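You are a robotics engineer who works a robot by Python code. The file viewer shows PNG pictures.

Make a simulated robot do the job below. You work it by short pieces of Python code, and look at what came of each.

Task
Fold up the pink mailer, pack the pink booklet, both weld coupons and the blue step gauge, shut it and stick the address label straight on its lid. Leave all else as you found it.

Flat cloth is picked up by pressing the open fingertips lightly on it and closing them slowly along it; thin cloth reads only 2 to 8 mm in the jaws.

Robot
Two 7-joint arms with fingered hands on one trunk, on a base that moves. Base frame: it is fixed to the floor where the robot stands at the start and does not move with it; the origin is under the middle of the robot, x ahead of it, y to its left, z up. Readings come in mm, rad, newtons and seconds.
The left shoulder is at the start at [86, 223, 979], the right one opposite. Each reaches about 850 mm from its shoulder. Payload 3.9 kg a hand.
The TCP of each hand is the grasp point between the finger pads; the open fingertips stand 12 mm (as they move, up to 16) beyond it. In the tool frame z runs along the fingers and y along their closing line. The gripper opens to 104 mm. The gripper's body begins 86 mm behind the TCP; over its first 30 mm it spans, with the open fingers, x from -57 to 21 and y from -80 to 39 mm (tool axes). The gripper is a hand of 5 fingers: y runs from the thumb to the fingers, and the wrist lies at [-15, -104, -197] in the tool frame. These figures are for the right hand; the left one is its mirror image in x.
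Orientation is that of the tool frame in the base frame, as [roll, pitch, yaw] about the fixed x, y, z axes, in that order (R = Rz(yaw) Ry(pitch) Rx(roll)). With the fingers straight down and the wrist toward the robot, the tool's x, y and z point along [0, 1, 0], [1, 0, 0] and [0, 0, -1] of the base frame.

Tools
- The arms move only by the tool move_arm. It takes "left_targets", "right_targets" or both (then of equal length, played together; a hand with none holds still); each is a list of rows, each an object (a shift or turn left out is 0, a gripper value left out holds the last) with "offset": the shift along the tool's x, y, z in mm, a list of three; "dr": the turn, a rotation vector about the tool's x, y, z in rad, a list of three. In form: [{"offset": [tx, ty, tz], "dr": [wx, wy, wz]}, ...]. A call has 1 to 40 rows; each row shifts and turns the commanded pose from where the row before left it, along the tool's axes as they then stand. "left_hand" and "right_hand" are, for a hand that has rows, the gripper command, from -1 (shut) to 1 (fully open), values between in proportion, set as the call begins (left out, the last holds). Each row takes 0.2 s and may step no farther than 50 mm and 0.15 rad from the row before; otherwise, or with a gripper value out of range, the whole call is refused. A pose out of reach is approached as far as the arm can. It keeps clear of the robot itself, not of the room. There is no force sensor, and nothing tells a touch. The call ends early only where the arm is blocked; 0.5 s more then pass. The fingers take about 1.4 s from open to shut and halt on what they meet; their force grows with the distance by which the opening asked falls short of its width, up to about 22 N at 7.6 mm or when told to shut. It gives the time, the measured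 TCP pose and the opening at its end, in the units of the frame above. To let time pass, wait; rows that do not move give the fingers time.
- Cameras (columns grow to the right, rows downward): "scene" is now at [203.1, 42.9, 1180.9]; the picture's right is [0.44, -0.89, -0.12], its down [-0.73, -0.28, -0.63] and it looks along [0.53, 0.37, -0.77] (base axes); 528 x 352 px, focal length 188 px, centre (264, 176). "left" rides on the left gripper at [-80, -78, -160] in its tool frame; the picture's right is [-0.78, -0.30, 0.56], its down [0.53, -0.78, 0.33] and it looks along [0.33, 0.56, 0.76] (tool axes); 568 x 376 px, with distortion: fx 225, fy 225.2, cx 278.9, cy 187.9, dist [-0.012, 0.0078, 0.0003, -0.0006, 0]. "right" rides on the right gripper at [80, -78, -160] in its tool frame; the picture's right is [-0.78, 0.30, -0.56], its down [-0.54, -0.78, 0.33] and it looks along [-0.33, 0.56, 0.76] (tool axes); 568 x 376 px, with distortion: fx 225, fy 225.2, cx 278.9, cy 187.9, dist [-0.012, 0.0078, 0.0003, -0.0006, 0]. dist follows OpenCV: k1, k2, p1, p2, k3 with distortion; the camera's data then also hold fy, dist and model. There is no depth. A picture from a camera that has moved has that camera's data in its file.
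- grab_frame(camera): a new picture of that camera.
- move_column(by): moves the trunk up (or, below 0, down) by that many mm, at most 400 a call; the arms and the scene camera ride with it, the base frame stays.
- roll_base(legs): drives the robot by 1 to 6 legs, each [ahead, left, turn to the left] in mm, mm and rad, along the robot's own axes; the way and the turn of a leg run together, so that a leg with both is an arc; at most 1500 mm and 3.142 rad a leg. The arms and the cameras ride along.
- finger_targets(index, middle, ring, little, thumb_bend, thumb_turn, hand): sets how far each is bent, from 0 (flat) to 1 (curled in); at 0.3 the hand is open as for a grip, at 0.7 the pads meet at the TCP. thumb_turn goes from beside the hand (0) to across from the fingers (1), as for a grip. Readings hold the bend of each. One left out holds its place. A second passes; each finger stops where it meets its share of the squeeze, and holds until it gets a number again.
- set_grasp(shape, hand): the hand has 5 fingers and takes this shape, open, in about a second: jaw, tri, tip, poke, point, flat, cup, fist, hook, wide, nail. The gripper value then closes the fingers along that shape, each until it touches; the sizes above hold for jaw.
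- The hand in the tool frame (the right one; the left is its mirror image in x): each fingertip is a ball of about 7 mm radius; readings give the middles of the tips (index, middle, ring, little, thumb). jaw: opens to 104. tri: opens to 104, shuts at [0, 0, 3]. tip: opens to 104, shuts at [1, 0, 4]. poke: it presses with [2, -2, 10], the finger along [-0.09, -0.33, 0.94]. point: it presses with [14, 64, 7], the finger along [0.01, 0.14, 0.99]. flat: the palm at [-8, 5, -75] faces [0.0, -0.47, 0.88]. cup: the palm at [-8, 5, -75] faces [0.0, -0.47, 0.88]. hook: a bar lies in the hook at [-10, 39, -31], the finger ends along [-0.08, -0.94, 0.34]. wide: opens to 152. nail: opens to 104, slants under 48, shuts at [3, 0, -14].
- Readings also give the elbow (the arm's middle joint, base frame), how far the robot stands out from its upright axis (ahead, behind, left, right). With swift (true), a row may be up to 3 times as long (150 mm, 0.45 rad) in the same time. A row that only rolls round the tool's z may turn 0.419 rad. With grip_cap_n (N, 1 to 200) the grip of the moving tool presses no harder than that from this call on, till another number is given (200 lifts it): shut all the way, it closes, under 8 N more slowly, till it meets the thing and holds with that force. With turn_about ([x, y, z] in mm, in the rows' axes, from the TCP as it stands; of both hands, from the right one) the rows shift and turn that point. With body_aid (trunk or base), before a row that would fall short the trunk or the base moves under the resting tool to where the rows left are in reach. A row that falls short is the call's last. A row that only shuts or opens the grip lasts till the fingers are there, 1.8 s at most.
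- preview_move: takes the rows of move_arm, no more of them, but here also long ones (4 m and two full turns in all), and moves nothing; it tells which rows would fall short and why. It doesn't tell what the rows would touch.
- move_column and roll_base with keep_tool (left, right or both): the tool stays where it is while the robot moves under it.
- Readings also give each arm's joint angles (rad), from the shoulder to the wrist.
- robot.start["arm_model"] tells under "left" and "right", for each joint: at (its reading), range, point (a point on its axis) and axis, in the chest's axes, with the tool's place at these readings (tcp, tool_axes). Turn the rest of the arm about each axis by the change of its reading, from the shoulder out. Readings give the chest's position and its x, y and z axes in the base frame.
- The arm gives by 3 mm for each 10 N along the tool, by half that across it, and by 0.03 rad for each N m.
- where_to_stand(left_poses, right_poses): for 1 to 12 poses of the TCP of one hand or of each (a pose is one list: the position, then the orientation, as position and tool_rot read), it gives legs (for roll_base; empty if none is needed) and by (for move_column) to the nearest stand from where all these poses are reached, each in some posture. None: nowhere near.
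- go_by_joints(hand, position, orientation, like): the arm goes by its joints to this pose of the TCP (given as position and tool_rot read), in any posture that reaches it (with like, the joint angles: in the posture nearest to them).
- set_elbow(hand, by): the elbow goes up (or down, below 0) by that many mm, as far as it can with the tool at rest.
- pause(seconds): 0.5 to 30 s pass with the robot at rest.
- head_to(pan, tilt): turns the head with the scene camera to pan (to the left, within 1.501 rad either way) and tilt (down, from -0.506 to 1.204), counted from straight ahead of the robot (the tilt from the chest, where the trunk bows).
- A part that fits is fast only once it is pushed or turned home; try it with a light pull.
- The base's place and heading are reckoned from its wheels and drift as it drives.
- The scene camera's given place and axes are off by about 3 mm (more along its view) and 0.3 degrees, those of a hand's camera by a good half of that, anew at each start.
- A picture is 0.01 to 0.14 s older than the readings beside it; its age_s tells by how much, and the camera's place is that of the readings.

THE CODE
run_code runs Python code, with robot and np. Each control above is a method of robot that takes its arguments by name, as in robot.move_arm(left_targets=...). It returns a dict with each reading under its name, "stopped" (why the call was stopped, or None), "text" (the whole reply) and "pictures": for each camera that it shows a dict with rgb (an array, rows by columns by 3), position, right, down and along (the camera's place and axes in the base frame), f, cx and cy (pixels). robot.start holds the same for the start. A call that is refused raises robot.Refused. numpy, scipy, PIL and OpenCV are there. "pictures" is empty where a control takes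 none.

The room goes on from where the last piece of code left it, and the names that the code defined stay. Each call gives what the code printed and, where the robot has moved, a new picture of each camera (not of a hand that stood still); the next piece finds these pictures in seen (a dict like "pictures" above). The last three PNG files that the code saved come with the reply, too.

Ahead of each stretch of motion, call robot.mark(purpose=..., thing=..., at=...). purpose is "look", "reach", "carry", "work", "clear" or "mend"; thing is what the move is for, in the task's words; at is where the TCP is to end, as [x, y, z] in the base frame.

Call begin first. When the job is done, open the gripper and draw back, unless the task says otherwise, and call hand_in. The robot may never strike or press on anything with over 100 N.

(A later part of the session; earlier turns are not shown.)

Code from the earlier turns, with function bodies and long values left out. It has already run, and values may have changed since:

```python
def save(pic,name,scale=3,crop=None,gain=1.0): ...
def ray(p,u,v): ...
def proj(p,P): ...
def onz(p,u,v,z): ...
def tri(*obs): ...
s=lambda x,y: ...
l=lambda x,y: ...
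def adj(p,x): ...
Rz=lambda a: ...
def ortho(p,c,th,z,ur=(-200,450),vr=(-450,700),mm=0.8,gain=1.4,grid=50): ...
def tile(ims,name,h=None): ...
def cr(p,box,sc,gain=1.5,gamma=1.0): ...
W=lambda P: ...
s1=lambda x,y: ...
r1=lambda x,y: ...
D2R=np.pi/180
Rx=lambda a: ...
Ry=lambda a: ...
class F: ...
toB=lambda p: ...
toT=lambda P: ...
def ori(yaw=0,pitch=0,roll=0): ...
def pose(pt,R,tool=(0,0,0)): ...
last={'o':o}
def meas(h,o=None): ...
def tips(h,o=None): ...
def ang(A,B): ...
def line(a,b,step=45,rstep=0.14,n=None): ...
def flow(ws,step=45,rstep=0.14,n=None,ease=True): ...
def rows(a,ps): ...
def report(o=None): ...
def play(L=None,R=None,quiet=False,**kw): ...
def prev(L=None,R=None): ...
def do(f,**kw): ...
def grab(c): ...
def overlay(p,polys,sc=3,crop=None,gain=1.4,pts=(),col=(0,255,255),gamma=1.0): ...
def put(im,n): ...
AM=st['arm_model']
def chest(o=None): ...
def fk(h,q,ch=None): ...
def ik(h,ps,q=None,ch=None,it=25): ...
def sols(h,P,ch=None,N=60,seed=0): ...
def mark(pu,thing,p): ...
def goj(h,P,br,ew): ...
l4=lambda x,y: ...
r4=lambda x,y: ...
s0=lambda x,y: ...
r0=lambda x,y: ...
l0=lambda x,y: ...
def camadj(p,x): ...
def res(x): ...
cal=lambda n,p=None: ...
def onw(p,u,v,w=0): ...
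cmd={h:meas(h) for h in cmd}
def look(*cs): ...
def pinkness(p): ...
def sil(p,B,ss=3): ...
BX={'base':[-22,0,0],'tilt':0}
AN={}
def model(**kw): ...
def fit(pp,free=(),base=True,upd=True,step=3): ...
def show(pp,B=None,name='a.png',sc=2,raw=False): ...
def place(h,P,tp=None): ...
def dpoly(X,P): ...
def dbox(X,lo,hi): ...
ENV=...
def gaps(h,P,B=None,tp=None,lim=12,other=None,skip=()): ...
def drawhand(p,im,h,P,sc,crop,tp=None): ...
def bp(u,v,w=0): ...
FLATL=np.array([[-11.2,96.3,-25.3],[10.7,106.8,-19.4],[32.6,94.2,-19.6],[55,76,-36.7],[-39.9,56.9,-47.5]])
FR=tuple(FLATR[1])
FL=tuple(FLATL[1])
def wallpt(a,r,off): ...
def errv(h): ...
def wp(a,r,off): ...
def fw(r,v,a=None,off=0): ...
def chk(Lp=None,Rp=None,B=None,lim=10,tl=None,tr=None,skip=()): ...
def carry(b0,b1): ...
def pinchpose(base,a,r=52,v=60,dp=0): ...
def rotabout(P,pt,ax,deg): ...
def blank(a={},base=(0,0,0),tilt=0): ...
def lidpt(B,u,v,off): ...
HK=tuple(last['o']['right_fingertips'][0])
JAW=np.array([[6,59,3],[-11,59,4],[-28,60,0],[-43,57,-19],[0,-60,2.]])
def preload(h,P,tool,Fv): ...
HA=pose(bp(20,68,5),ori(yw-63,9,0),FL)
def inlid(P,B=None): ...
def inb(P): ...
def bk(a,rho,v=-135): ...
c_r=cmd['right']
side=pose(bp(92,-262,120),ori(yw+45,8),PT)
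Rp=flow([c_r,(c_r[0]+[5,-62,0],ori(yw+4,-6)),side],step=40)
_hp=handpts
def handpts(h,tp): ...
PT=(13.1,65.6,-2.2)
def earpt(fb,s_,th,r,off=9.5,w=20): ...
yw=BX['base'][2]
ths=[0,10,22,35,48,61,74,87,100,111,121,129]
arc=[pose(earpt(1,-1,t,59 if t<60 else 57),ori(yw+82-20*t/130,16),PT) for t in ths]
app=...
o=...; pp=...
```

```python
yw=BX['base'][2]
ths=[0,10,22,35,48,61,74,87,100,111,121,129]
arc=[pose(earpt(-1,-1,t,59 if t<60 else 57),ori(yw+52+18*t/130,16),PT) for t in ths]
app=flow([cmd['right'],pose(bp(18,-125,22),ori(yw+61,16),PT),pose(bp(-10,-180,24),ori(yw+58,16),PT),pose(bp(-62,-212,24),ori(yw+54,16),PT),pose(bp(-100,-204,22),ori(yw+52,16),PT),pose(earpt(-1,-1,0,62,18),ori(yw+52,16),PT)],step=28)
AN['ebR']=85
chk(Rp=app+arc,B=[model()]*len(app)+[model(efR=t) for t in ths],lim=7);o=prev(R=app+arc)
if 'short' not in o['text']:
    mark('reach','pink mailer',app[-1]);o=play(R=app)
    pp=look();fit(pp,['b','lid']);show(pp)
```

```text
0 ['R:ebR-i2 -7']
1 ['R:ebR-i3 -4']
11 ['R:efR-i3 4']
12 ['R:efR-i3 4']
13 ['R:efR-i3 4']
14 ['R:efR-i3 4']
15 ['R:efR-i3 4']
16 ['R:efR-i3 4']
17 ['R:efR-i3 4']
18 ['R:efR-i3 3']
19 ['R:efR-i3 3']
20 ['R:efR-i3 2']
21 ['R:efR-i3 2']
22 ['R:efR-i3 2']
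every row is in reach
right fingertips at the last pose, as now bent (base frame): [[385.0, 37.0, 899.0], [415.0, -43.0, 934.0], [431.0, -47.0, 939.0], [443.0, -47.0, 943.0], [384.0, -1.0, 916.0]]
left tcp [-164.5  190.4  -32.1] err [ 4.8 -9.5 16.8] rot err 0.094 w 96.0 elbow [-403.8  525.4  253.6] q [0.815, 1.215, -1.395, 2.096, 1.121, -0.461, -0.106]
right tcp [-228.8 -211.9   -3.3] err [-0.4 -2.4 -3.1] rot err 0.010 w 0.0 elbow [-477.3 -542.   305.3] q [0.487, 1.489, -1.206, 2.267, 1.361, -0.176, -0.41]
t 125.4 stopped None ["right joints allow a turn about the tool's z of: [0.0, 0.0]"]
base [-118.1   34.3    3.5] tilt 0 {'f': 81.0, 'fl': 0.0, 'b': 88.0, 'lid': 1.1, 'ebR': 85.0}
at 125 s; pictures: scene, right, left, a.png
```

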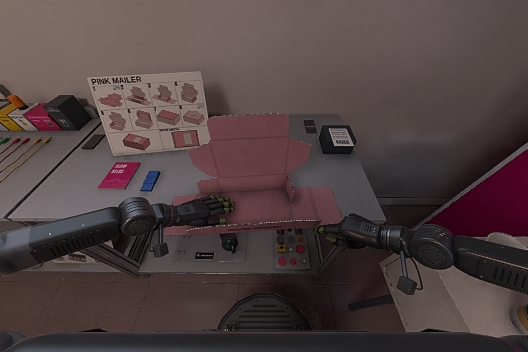

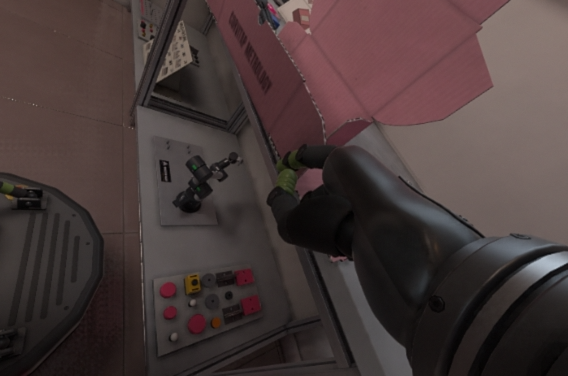

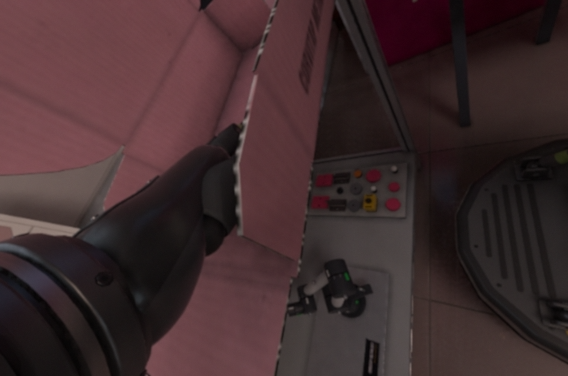

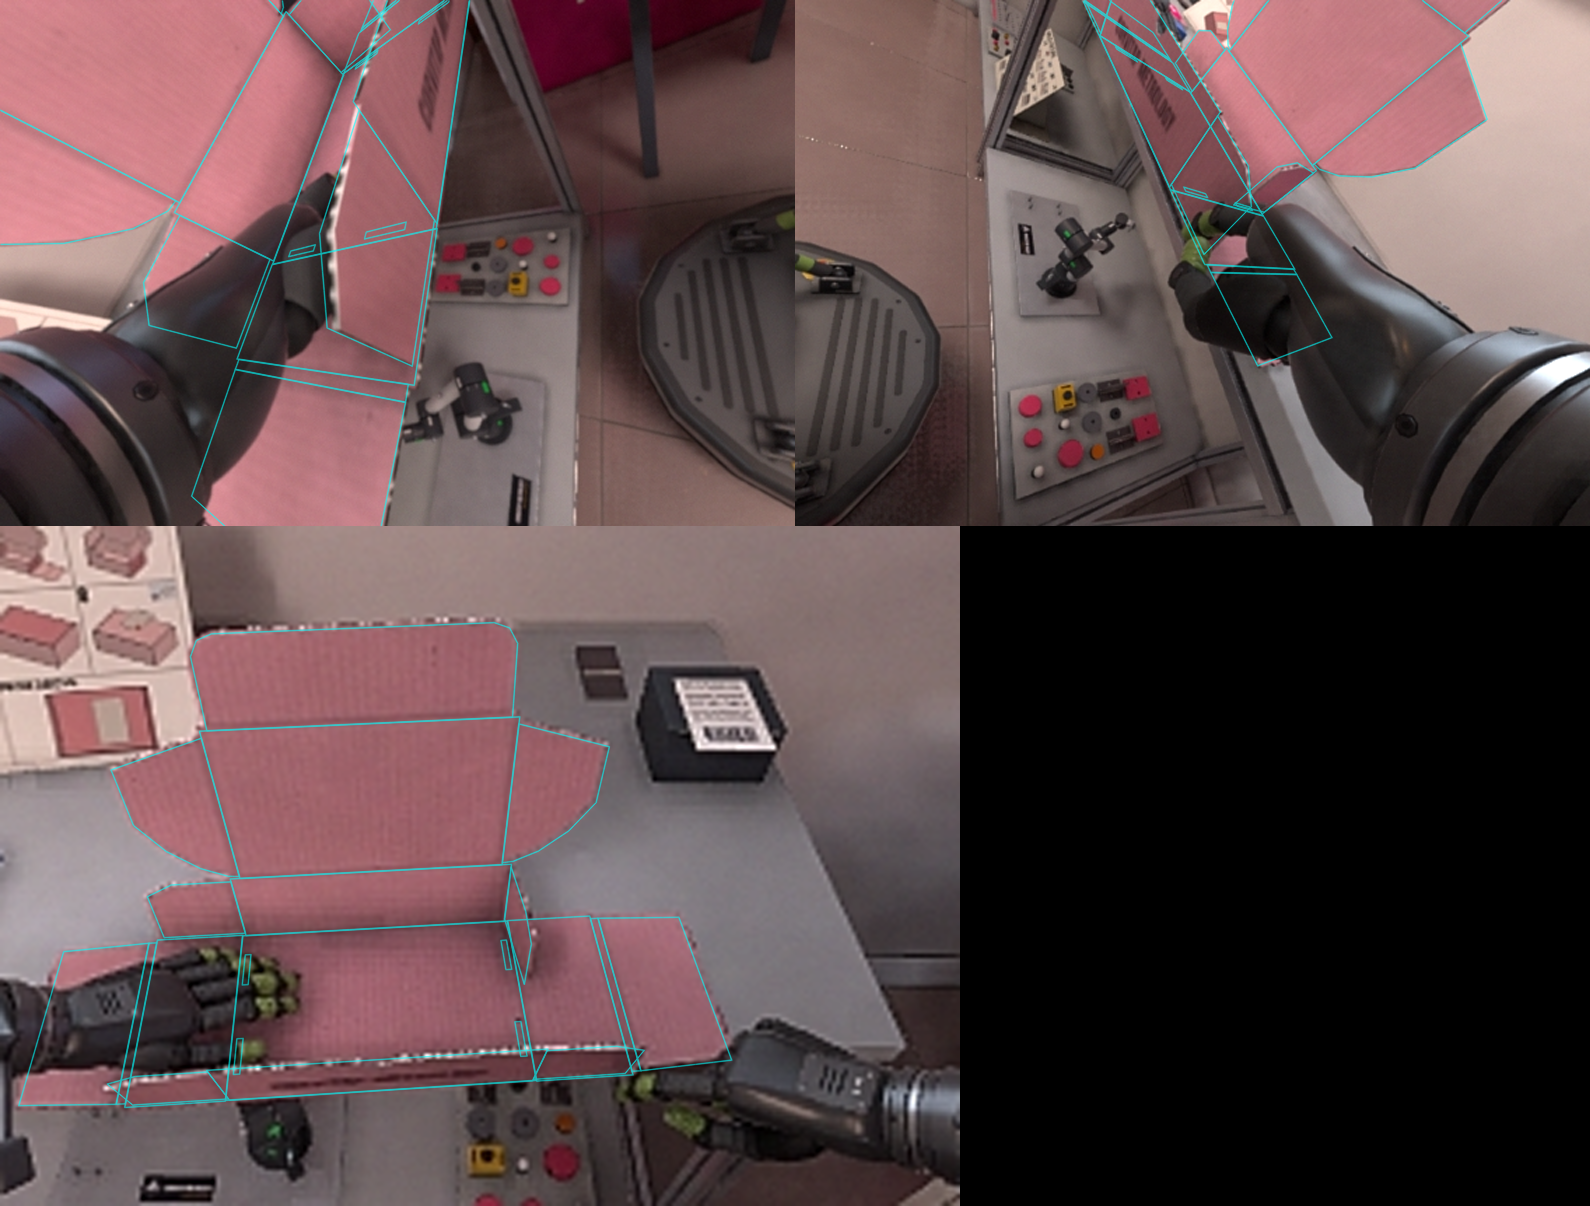

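```python
yw=BX['base'][2]
ths=[0,10,22,35,48,61,74,87,100,112,123,131]
arc=[pose(earpt(-1,-1,t,59 if t<60 else 57,w=22),ori(yw+52+16*t/130,14),PT) for t in ths]
mark('work','pink mailer',arc[-1]);o=play(R=arc);print(errv('right'))
AN.update(efR=128);pp=look();fit(pp,['b','lid']);show(pp,name='b.png')
back=flow([cmd['right'],pose(bp(-26,-125,24),ori(yw+66,14),PT),pose(bp(-45,-170,32),ori(yw+55,16),PT),pose(bp(-85,-205,40),ori(yw+42,22),PT)],step=28)
mark('clear','pink mailer',back[-1]);o=play(R=back)
AN.update(efR=85);pp=look();fit(pp,['b','lid']);show(pp)
```

```text
left tcp [-164.2  190.4  -31.9] err [ 5.1 -9.5 17. ] rot err 0.097 w 96.0 elbow [-403.8  525.4  253.6] q [0.817, 1.218, -1.393, 2.1, 1.122, -0.461, -0.108]
right tcp [-152.9 -119.3    1.4] err [-0.9 -1.  -2.6] rot err 0.008 w 0.0 elbow [-374.6 -494.4  219.7] q [0.77, 1.056, -1.196, 2.033, 1.511, -0.604, -0.567]
t 128.3 stopped None ["right joints allow a turn about the tool's z of: [2.094, -3.142]"]
(array([-0.9, -1. , -2.6]), array([ 6., -5.,  1.]))
base [-117.7   35.1    3.7] tilt 0 {'f': 81.0, 'fl': 0.0, 'b': 88.9, 'lid': -0.1, 'ebR': 85.0, 'efR': 128.0}
left tcp [-165.8  191.5  -31.5] err [ 3.5 -8.4 17.4] rot err 0.100 w 0.2 elbow [-404.5  534.4  249.8] q [0.956, 1.265, -1.471, 2.166, 1.147, -0.478, -0.068]
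right tcp [-222.2 -229.9   10.3] err [-0.  -3.1 -3.1] rot err 0.003 w 95.7 elbow [-512.7 -550.5  306.8] q [1.454, 1.655, -2.164, 2.37, 0.157, -0.07, 0.88]
t 131.4 stopped None ["right joints allow a turn about the tool's z of: [0.349, 0.0]"]
base [-118.9   34.6    3.8] tilt 0 {'f': 81.0, 'fl': 0.0, 'b': 88.9, 'lid': -0.6, 'ebR': 85.0, 'efR': 85.0}
at 131 s; pictures: scene, right, left, b.png, a.png
```

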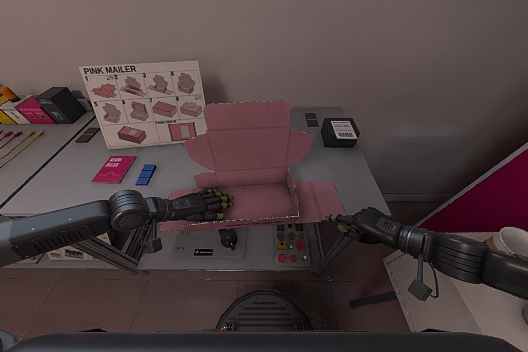

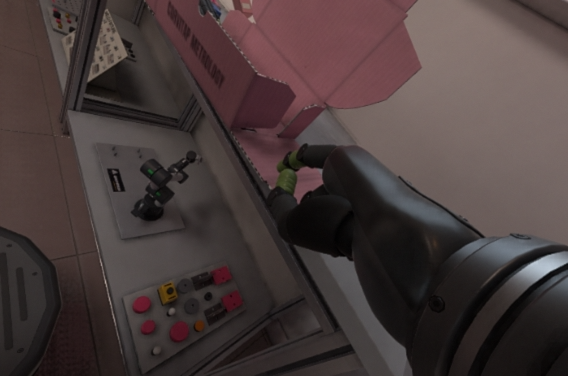

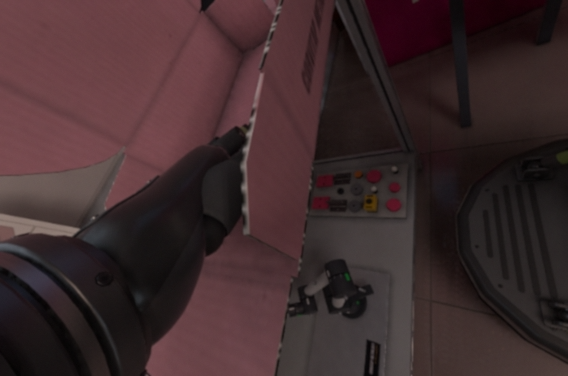

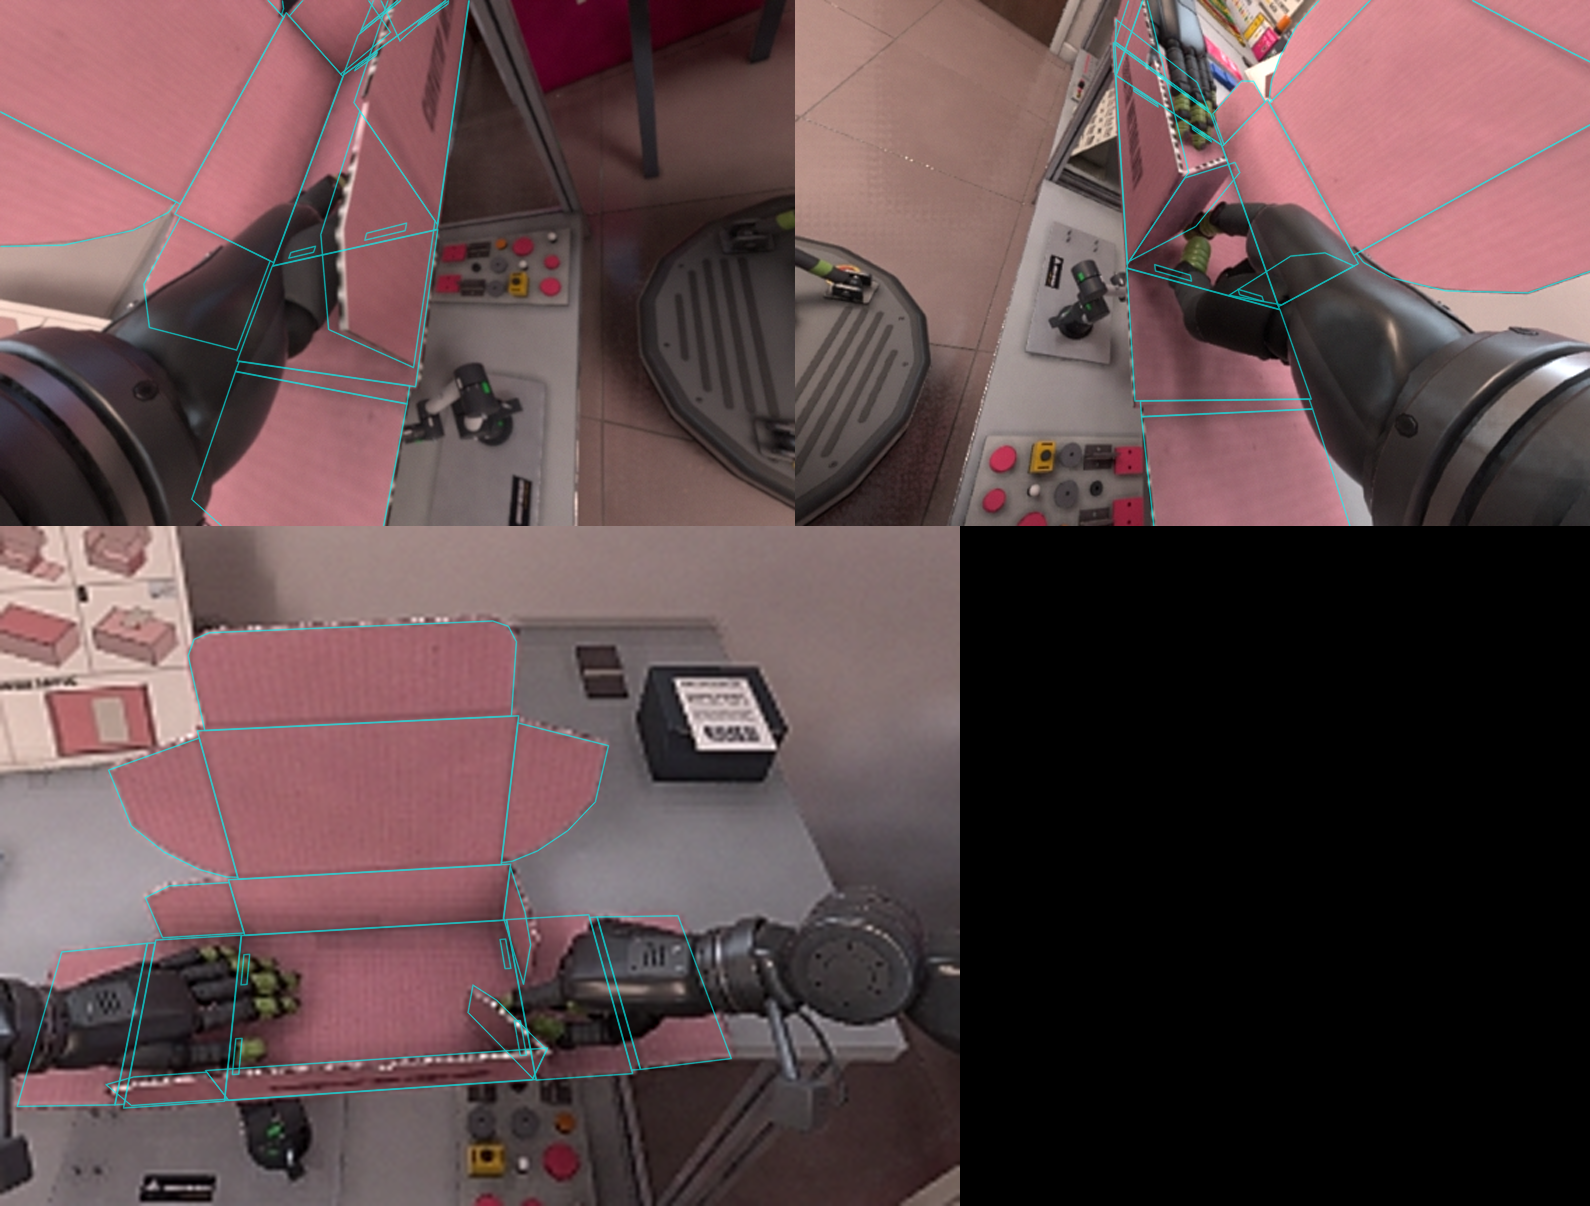

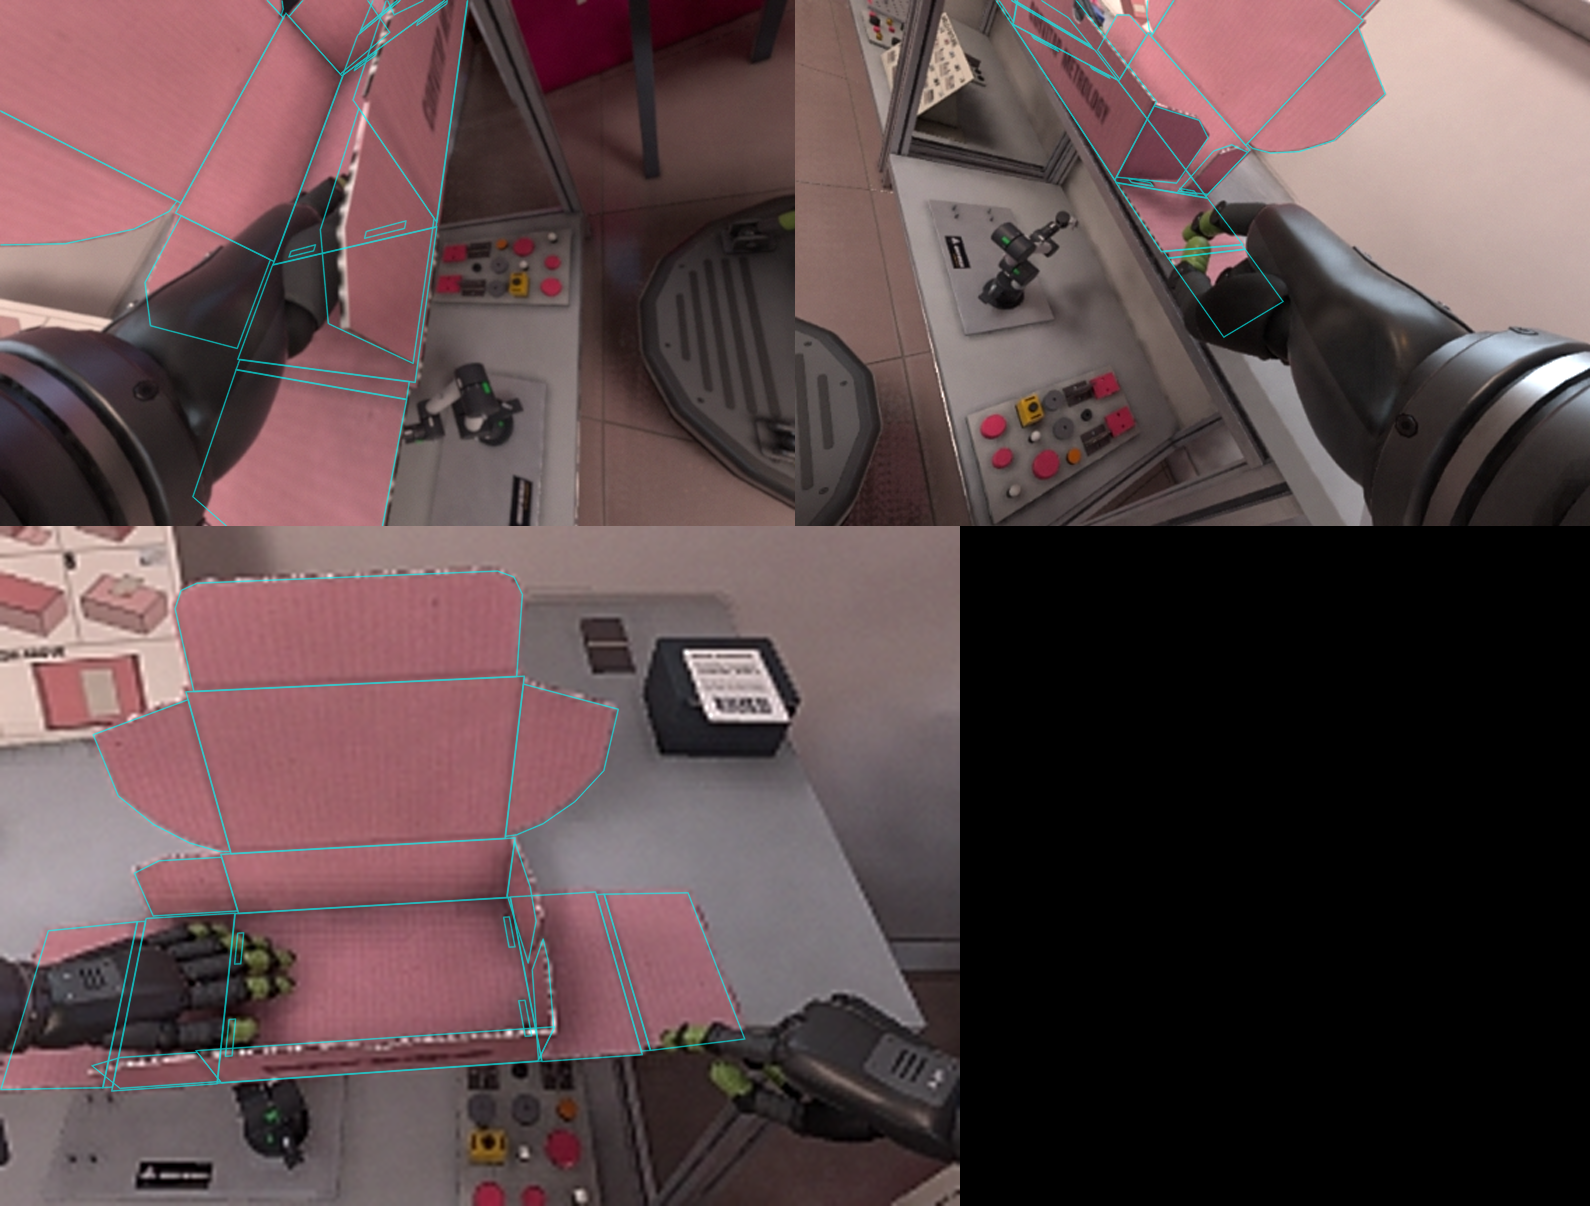

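```python
pp=look();show(pp,raw=True,name='a.png');show(pp,name='b.png')
print(ENV);print(FL,FR,PT,HK);print(JAW);print(FLATL);report()
print(tips('left'),tips('right'))
```

```text
{'table': ((-154, -387, -35), (480, 830, -2)), 'disp': ((115, -380, 0), (265, -250, 78)), 'desk': ((-900, -1000, -200), (-215, -435, 8)), 'cups': ((-462, -630, 0), (-253, -515, 112))}
(np.float64(10.7), np.float64(106.8), np.float64(-19.4)) (np.float64(-10.7), np.float64(106.8), np.float64(-19.4)) (13.1, 65.6, -2.2) (7.5, 33.3, -17.0)
[[  6.  59.   3.]
 [-11.  59.   4.]
 [-28.  60.   0.]
 [-43.  57. -19.]
 [  0. -60.   2.]]
[[-11.2  96.3 -25.3]
 [ 10.7 106.8 -19.4]
 [ 32.6  94.2 -19.6]
 [ 55.   76.  -36.7]
 [-39.9  56.9 -47.5]]
left tcp [-165.8  191.5  -31.5] err [ 3.5 -8.4 17.4] rot err 0.100 w 0.2 elbow [-404.5  534.4  249.8] q [0.956, 1.265, -1.471, 2.166, 1.147, -0.478, -0.068]
right tcp [-222.2 -229.9   10.3] err [-0.  -3.1 -3.1] rot err 0.003 w 95.7 elbow [-512.7 -550.5  306.8] q [1.454, 1.655, -2.164, 2.37, 0.157, -0.07, 0.88]
t 131.4 stopped None ["right joints allow a turn about the tool's z of: [0.349, 0.0]"]
[[-127.3  107.3    5.1]
 [-102.5  110.     4.3]
 [ -89.2  130.7    6.8]
 [ -83.1  162.2   15.6]
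 [-175.3  127.6   22.1]] [[-191.4 -179.9   33.7]
 [-235.6 -255.7   60.9]
 [-226.9 -271.1   64.7]
 [-219.7 -280.8   68.2]
 [-221.6 -203.8   47.7]]
at 131 s; pictures: a.png, b.png
```

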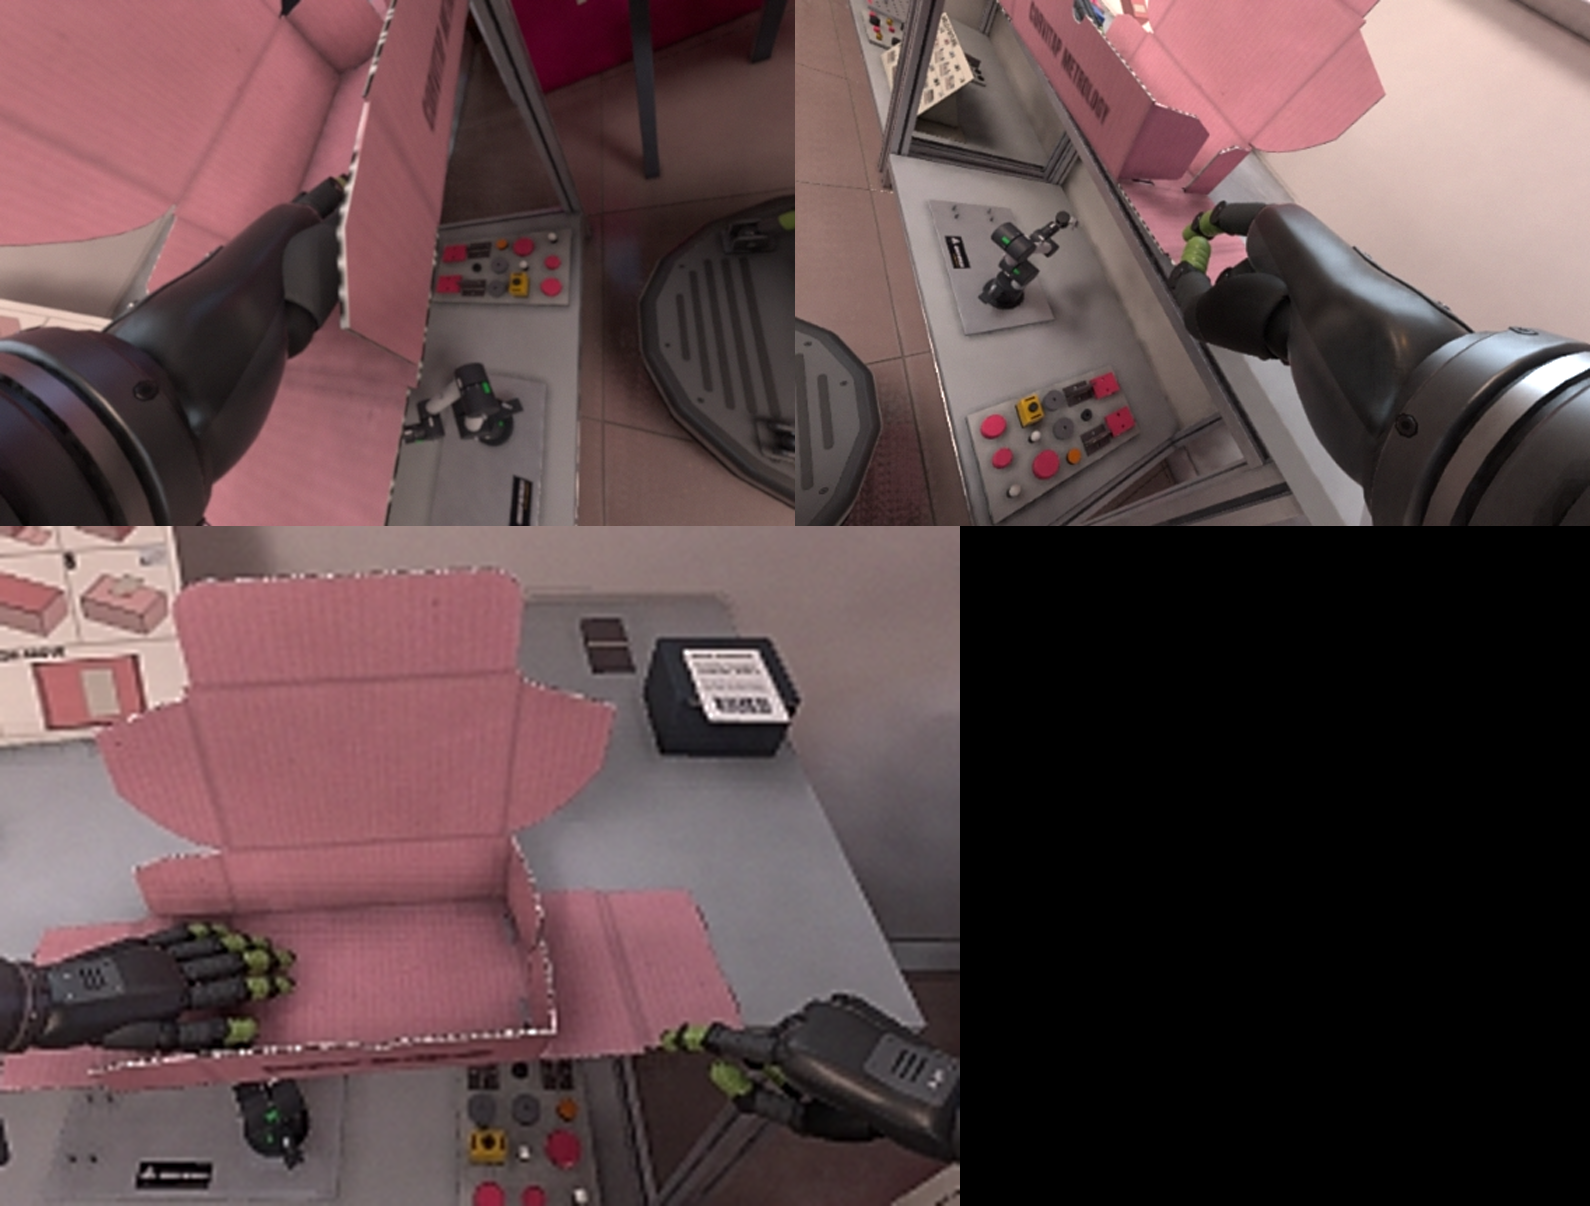

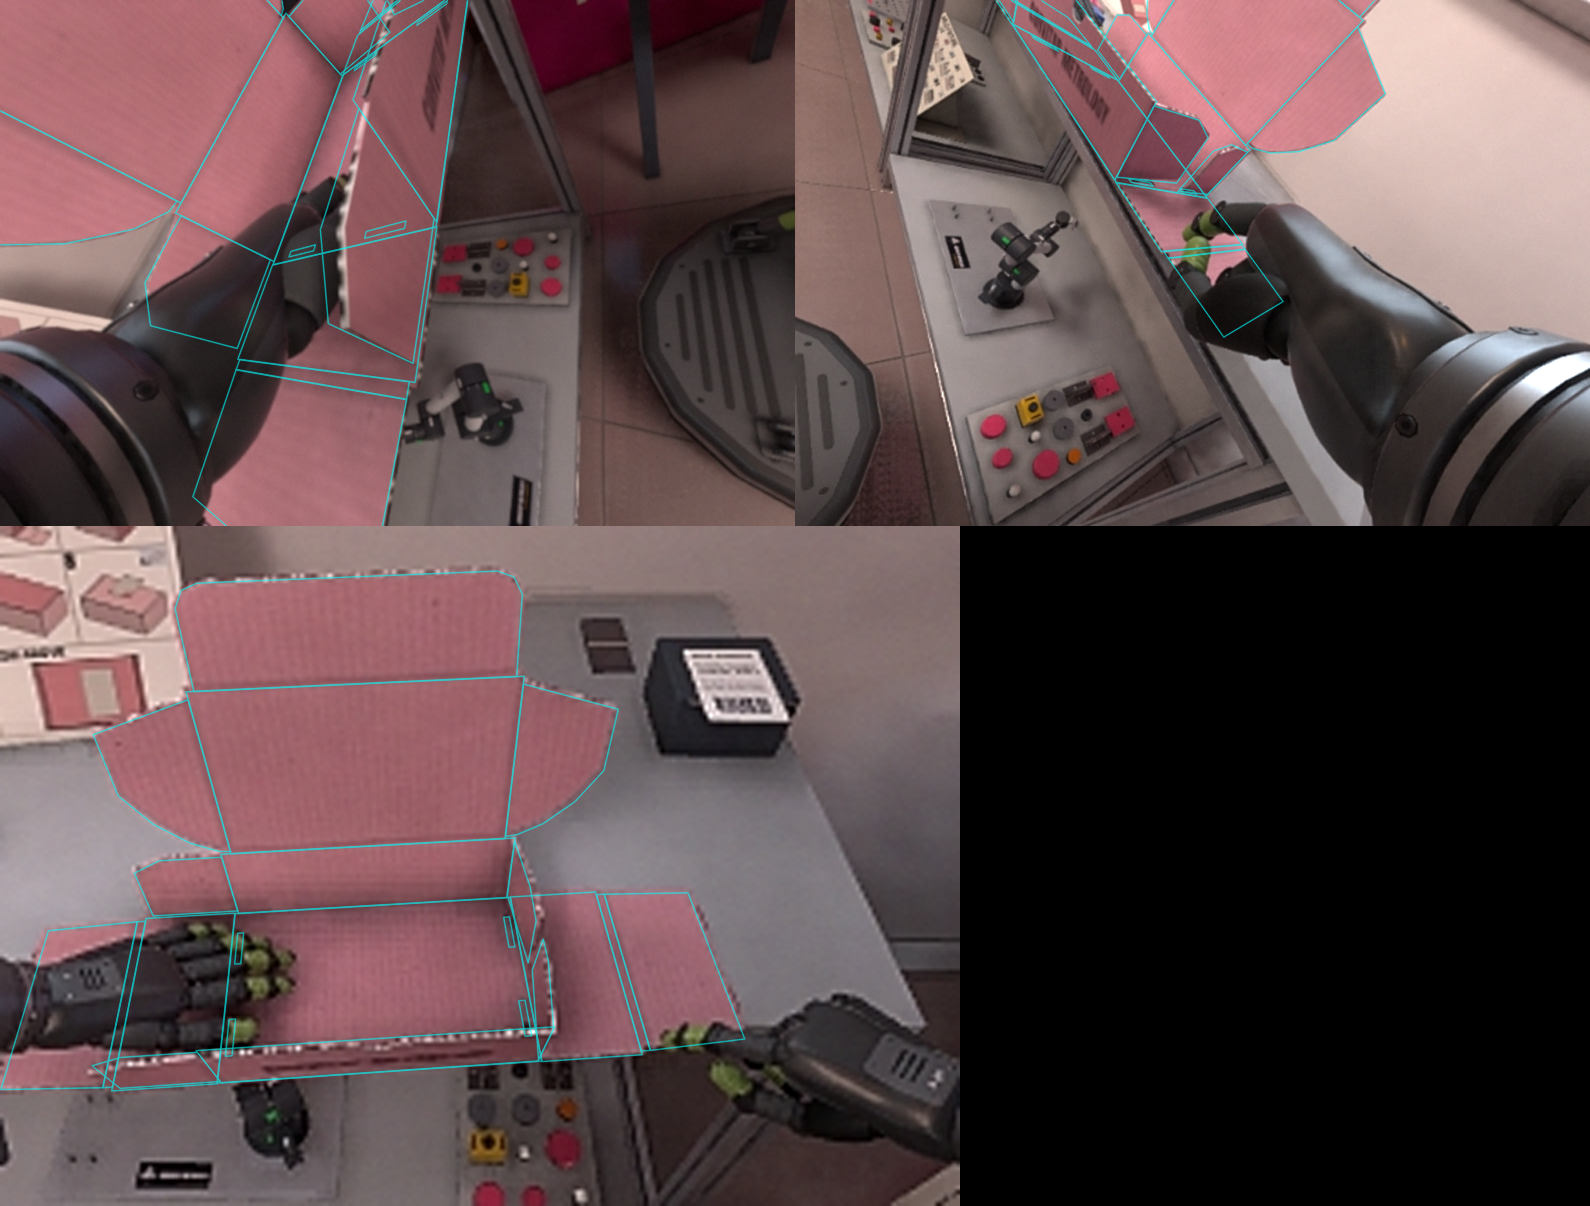

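```python
print(np.array(AM['right']['range']));print(last['o']['right_fingertips'],last['o']['left_fingertips']);print({k:v for k,v in last['o'].items() if 'bend' in k or 'finger' in k or 'chest' in k})
print('HA',HA,'cmdL',cmd['left'][0])
by=BX['base'][2]
for yaw,pit in[(-86,8),(-80,8),(-75,5),(-86,-5),(-80,-5),(-86,-15)]:
    P=pose(bp(-8,-12,7),ori(yaw,pit),FL);ps=line(meas('left'),P);r=ik('left',ps)
    print(yaw,pit,r[-1][0].round(2),round(r[-1][1],1),gaps('left',P,model(),FLATL,10),(FLATL@P[1].T+P[0])[:,2].round(1))
```

```text
[[-1.2  3. ]
 [-0.4  2.6]
 [-2.6  2.6]
 [ 0.   2.5]
 [-2.9  2.9]
 [-2.   2. ]
 [-3.   3. ]]
[[13.0, 61.9, 0.0], [-8.5, -6.7, -57.3], [-25.5, -9.7, -62.7], [-37.4, -10.2, -66.6], [17.8, 31.8, -27.4]] [[-12.0, 96.0, -23.5], [10.3, 106.8, -20.7], [32.7, 96.9, -24.2], [55.0, 75.0, -35.7], [-41.2, 56.0, -47.0]]
{'left_bend': [0.0, 0.0, 0.0, 0.01, 0.71, 0.0], 'left_fingertips': [[-12.0, 96.0, -23.5], [10.3, 106.8, -20.7], [32.7, 96.9, -24.2], [55.0, 75.0, -35.7], [-41.2, 56.0, -47.0]], 'right_bend': [0.29, 1.0, 1.0, 1.0, 0.99, 0.87], 'right_fingertips': [[13.0, 61.9, 0.0], [-8.5, -6.7, -57.3], [-25.5, -9.7, -62.7], [-37.4, -10.2, -66.6], [17.8, 31.8, -27.4]], 'chest position': [-8.5, -47.6, 1199.1], 'chest axes': [[0.9345, 0.3552, -0.0209], [-0.3553, 0.9348, 0.0009], [0.0199, 0.0066, 0.9998]]}
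HA (array([-158.4,  181.9,  -30.9]), array([[ 0.8,  0.5,  0.1],
       [ 0.5, -0.8, -0.1],
       [ 0. ,  0.2, -1. ]])) cmdL [-169.3  199.9  -48.9]
-86 8 [ 1.   1.  -1.4  1.9  1.7 -0.8 -0.8] 0.0 ['floor-r3 -2', 'table-r3 0'] [11.4  7.   5.4 19.8 27.9]
-80 8 [ 1.   1.  -1.4  2.   1.6 -0.7 -0.7] 0.0 ['floor-r3 -2', 'table-r3 0'] [11.4  7.   5.4 19.8 27.9]
-75 5 [ 1.   1.  -1.4  2.1  1.4 -0.7 -0.4] 0.0 ['floor-r3 -1', 'f-t1 4', 'table-r3 1'] [12.   7.   6.1 21.5 30.6]
-86 -5 [ 1.1  0.9 -1.4  2.   1.5 -1.  -0.5] 0.0 ['floor-m3 0', 'table-m3 2'] [13.8  7.   8.3 26.9 39.3]
-80 -5 [ 1.1  0.9 -1.4  2.   1.4 -1.  -0.4] 0.0 ['floor-m3 0', 'table-m3 2'] [13.8  7.   8.3 26.9 39.3]
-86 -15 [ 1.2  0.8 -1.4  2.   1.4 -1.2 -0.4] 0.0 ['floor-m3 0', 'table-m3 2'] [15.4  7.  10.5 31.7 47.1]
at 131 s; pictures: none, as the robot has not moved
```

```python
by=BX['base'][2]
IX=(11.2,96.3,-25.3)
TIX=np.array(last['o']['right_fingertips']);TIX[0]=IX
def sidept(s_,th,r,u,off=9.0):
    th*=D2R;return bp(u,s_*(120+r*np.cos(th)+off*np.sin(th)),-1+r*np.sin(th)-off*np.cos(th))
HB=pose(bp(-12,-12,7),ori(by-90,6,7),FL)
print((FLATL@HB[1].T+HB[0]).round(1),gaps('left',HB,model(),FLATL,14))
up=lambda P,d:(P[0]+[0,0,d],P[1])
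m0=meas('left');t0=m0[0]+m0[1]@np.array(FL)
W1=pose(t0+[0,0,16],ori(-62,7,3),FL);W2=pose(bp(-6,15,24),ori(by-86,6,7),FL)
Lp=flow([cmd['left'],W1,W2,up(HB,8)],step=35)+[HB]
Lp2=line(HB,preload('left',HB,FL,(0,0,16)),n=2)
for P in Lp: print(inb(P[0]+P[1]@np.array(FL)).round(0),gaps('left',P,model(),FLATL,6,skip=('table',)))
for yaw,pit in[(25,18),(35,18),(35,24),(45,22)]:
    P=pose(sidept(-1,0,68,-63,15),ori(yaw,pit),IX);r=ik('right',line(meas('right'),P))
    print(yaw,pit,r[-1][0].round(2),round(r[-1][1],1),gaps('right',P,model(),TIX,10))
for yaw,pit in[(45,18),(60,18),(60,10)]:
    P=pose(sidept(-1,88,66,-63),ori(yaw,pit),IX);r=ik('right',line(meas('right'),P))
    print(yaw,pit,r[-1][0].round(2),round(r[-1][1],1),gaps('right',P,model(oR=88,ebR=90,efR=90),TIX,10))
# jaw poses
for pit,s,w in[(55,-120,70),(55,-25,85),(25,20,70),(0,20,40),(0,3,18)]:
    P=(bp(-15,-120+s,w),ori(by+90,pit));r=ik('right',line(meas('right'),P))
    print(pit,s,w,r[-1][0].round(2),round(r[-1][1],1),r[-1][2][3].round(0))
```

```text
[[-153.1   31.4    9.1]
 [-130.1   21.8    7. ]
 [-109.1   35.8    8.6]
 [ -90.1   57.    26.3]
 [-186.4   70.8   23.4]] ['floor-m3 0', 'f-t2 9', 'table-m3 2']
[22. 78.  2.] ['floor-r3 -5', 'efL-t1 6']
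[19. 70. 21.] []
[11. 52. 23.] []
[ 0. 29. 24.] []
[-9.  4. 21.] []
[-12. -12.  15.] []
[-12. -12.   7.] ['floor-m3 0']
25 18 [ 0.9  1.3 -2.   2.4 -0.6 -0.8  1.7] 0.0 ['oR-i2 -2', 'sR-i2 -1', 'iR-i2 2', 'table-i3 8']
35 18 [ 1.   1.4 -2.   2.3 -0.7 -0.5  1.7] 0.0 ['oR-i2 -2', 'sR-i2 -2', 'iR-i2 -0', 'table-i3 8']
35 24 [ 0.9  1.4 -2.   2.2 -1.  -0.6  2. ] 0.0 ['oR-i2 0', 'sR-i2 1', 'iR-i2 2', 'table-i3 8']
45 22 [ 0.9  1.4 -1.9  2.2 -1.2 -0.2  2.2] 0.0 ['oR-i2 0', 'sR-i2 -1', 'iR-i2 -1', 'table-i3 8']
45 18 [ 1.3  1.4 -2.   2.5  0.1 -0.4  1.1] 0.0 ['efR-i3 7', 'oR-i3 2', 'sR-i3 7']
60 18 [ 1.4  1.4 -2.   2.3  1.4 -0.2 -0.3] 0.0 ['efR-i3 7', 'oR-i3 2', 'sR-i3 7']
60 10 [ 1.2  1.4 -1.7  2.4  1.3 -0.5 -0.1] 0.0 ['efR-i3 7', 'oR-i3 2', 'sR-i3 7']
55 -120 70 [ 1.   1.1 -1.4  1.4 -0.1  1.3  1.2] 0.0 [-359. -499.  214.]
55 -25 85 [ 1.   1.  -1.4  1.6 -0.1  1.1  1.2] 0.0 [-337. -485.  210.]
25 20 70 [ 1.1  0.9 -1.2  1.8  2.1 -0.9 -1.1] 0.0 [-308. -464.  211.]
0 20 40 [ 1.4  0.8 -1.5  1.9  1.8 -1.  -0.7] 0.0 [-257. -431.  257.]
0 3 18 [ 1.3  0.8 -1.5  1.8  1.8 -0.9 -0.7] 0.0 [-267. -440.  248.]
at 131 s; pictures: none, as the robot has not moved
```

```python
A0=pose(sidept(-1,0,68,-95,17),ori(32,20),IX)
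c=cmd['right'];t=c[0]+c[1]@np.array(IX);print(inb(t))
Wm=pose(bp(-100,-196,35),ori(38,20),IX)
Rp=flow([c,Wm,A0],step=30,n=len(Lp)+2)
chk(None,Rp,model(),8,tr=TIX)
o=prev(Lp+Lp2,Rp)
if 'short' not in o['text']:
    mark('reach','pink mailer: right side wall',A0)
    do('finger_targets',index=0.0,hand='right')
    play(Lp+Lp2,Rp)
    print(last['o']['right_fingertips']);print(inb(tips('left')).round(1),inb(tips('right')).round(1))
```

```text
[ -68.  -192.6   72.9]
every row is in reach
left fingertips at the last pose, as now bent (base frame): [[335.0, 132.0, 864.0], [360.0, 131.0, 864.0], [377.0, 149.0, 869.0], [386.0, 177.0, 884.0], [290.0, 155.0, 884.0]]
right fingertips at the last pose, as now bent (base frame): [[353.0, -96.0, 827.0], [320.0, -177.0, 857.0], [330.0, -190.0, 861.0], [338.0, -199.0, 865.0], [326.0, -124.0, 842.0]]
left tcp [-147.6  136.2  -32.2] err [ -1.1 -10.    8.9] rot err 0.060 w 0.2 elbow [-335.3  496.9  224.7] q [1.08, 1.018, -1.478, 2.012, 1.511, -0.724, -0.712]
right tcp [-262.8 -215.6  -78.3] err [ 2.1 -3.5 -3.6] rot err 0.012 w 50.3 elbow [-430.7 -539.   272.2] q [1.227, 1.365, -2.438, 2.337, -1.0, -0.714, 1.984]
t 135.0 stopped None ["left joints allow a turn about the tool's z of: [3.316, -2.618]", "right joints allow a turn about the tool's z of: [1.92, -0.524]"]
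[[12.9, 95.5, -25.5], [-8.5, -6.7, -57.3], [-25.5, -9.7, -62.7], [-37.4, -10.2, -66.6], [17.8, 31.8, -27.4]]
[[-39.1   3.4   5.1]
 [-15.1  -7.8   4. ]
 [  6.8   4.6   4.4]
 [ 26.9  29.9  14.2]
 [-69.4  51.   13.3]] [[ -95.3 -190.8  -20.7]
 [-179.1 -260.5  -27. ]
 [-175.1 -277.7  -23.1]
 [-171.  -289.1  -19.7]
 [-150.7 -215.2  -41.4]]
at 135 s; pictures: scene, right, left
```

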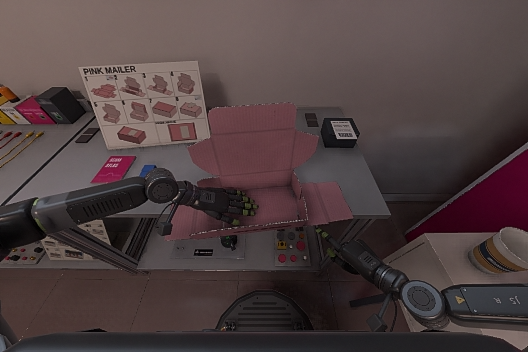

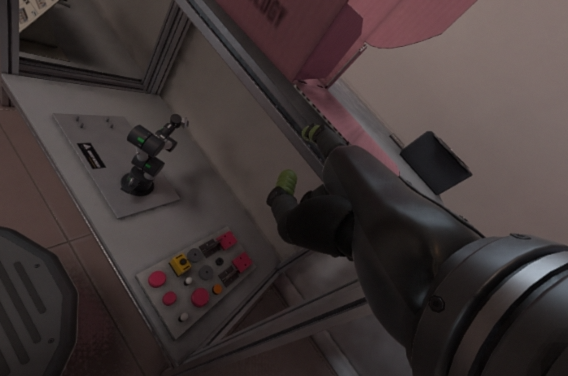

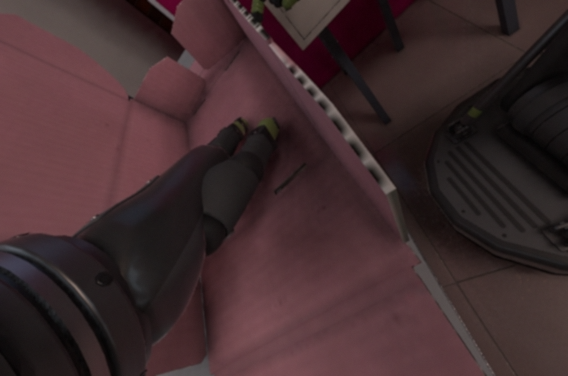

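```python
pp=look(); fit(pp,free=['f','b']); show(pp); print(errv('right'))
```

```text
base [-131.    16.4    6.9] tilt 0 {'f': 78.2, 'fl': 0.0, 'b': 88.1, 'lid': -0.6, 'ebR': 85.0, 'efR': 85.0}
(array([ 2.1, -3.5, -3.6]), array([ 9., -7.,  4.]))
at 135 s; pictures: a.png
```

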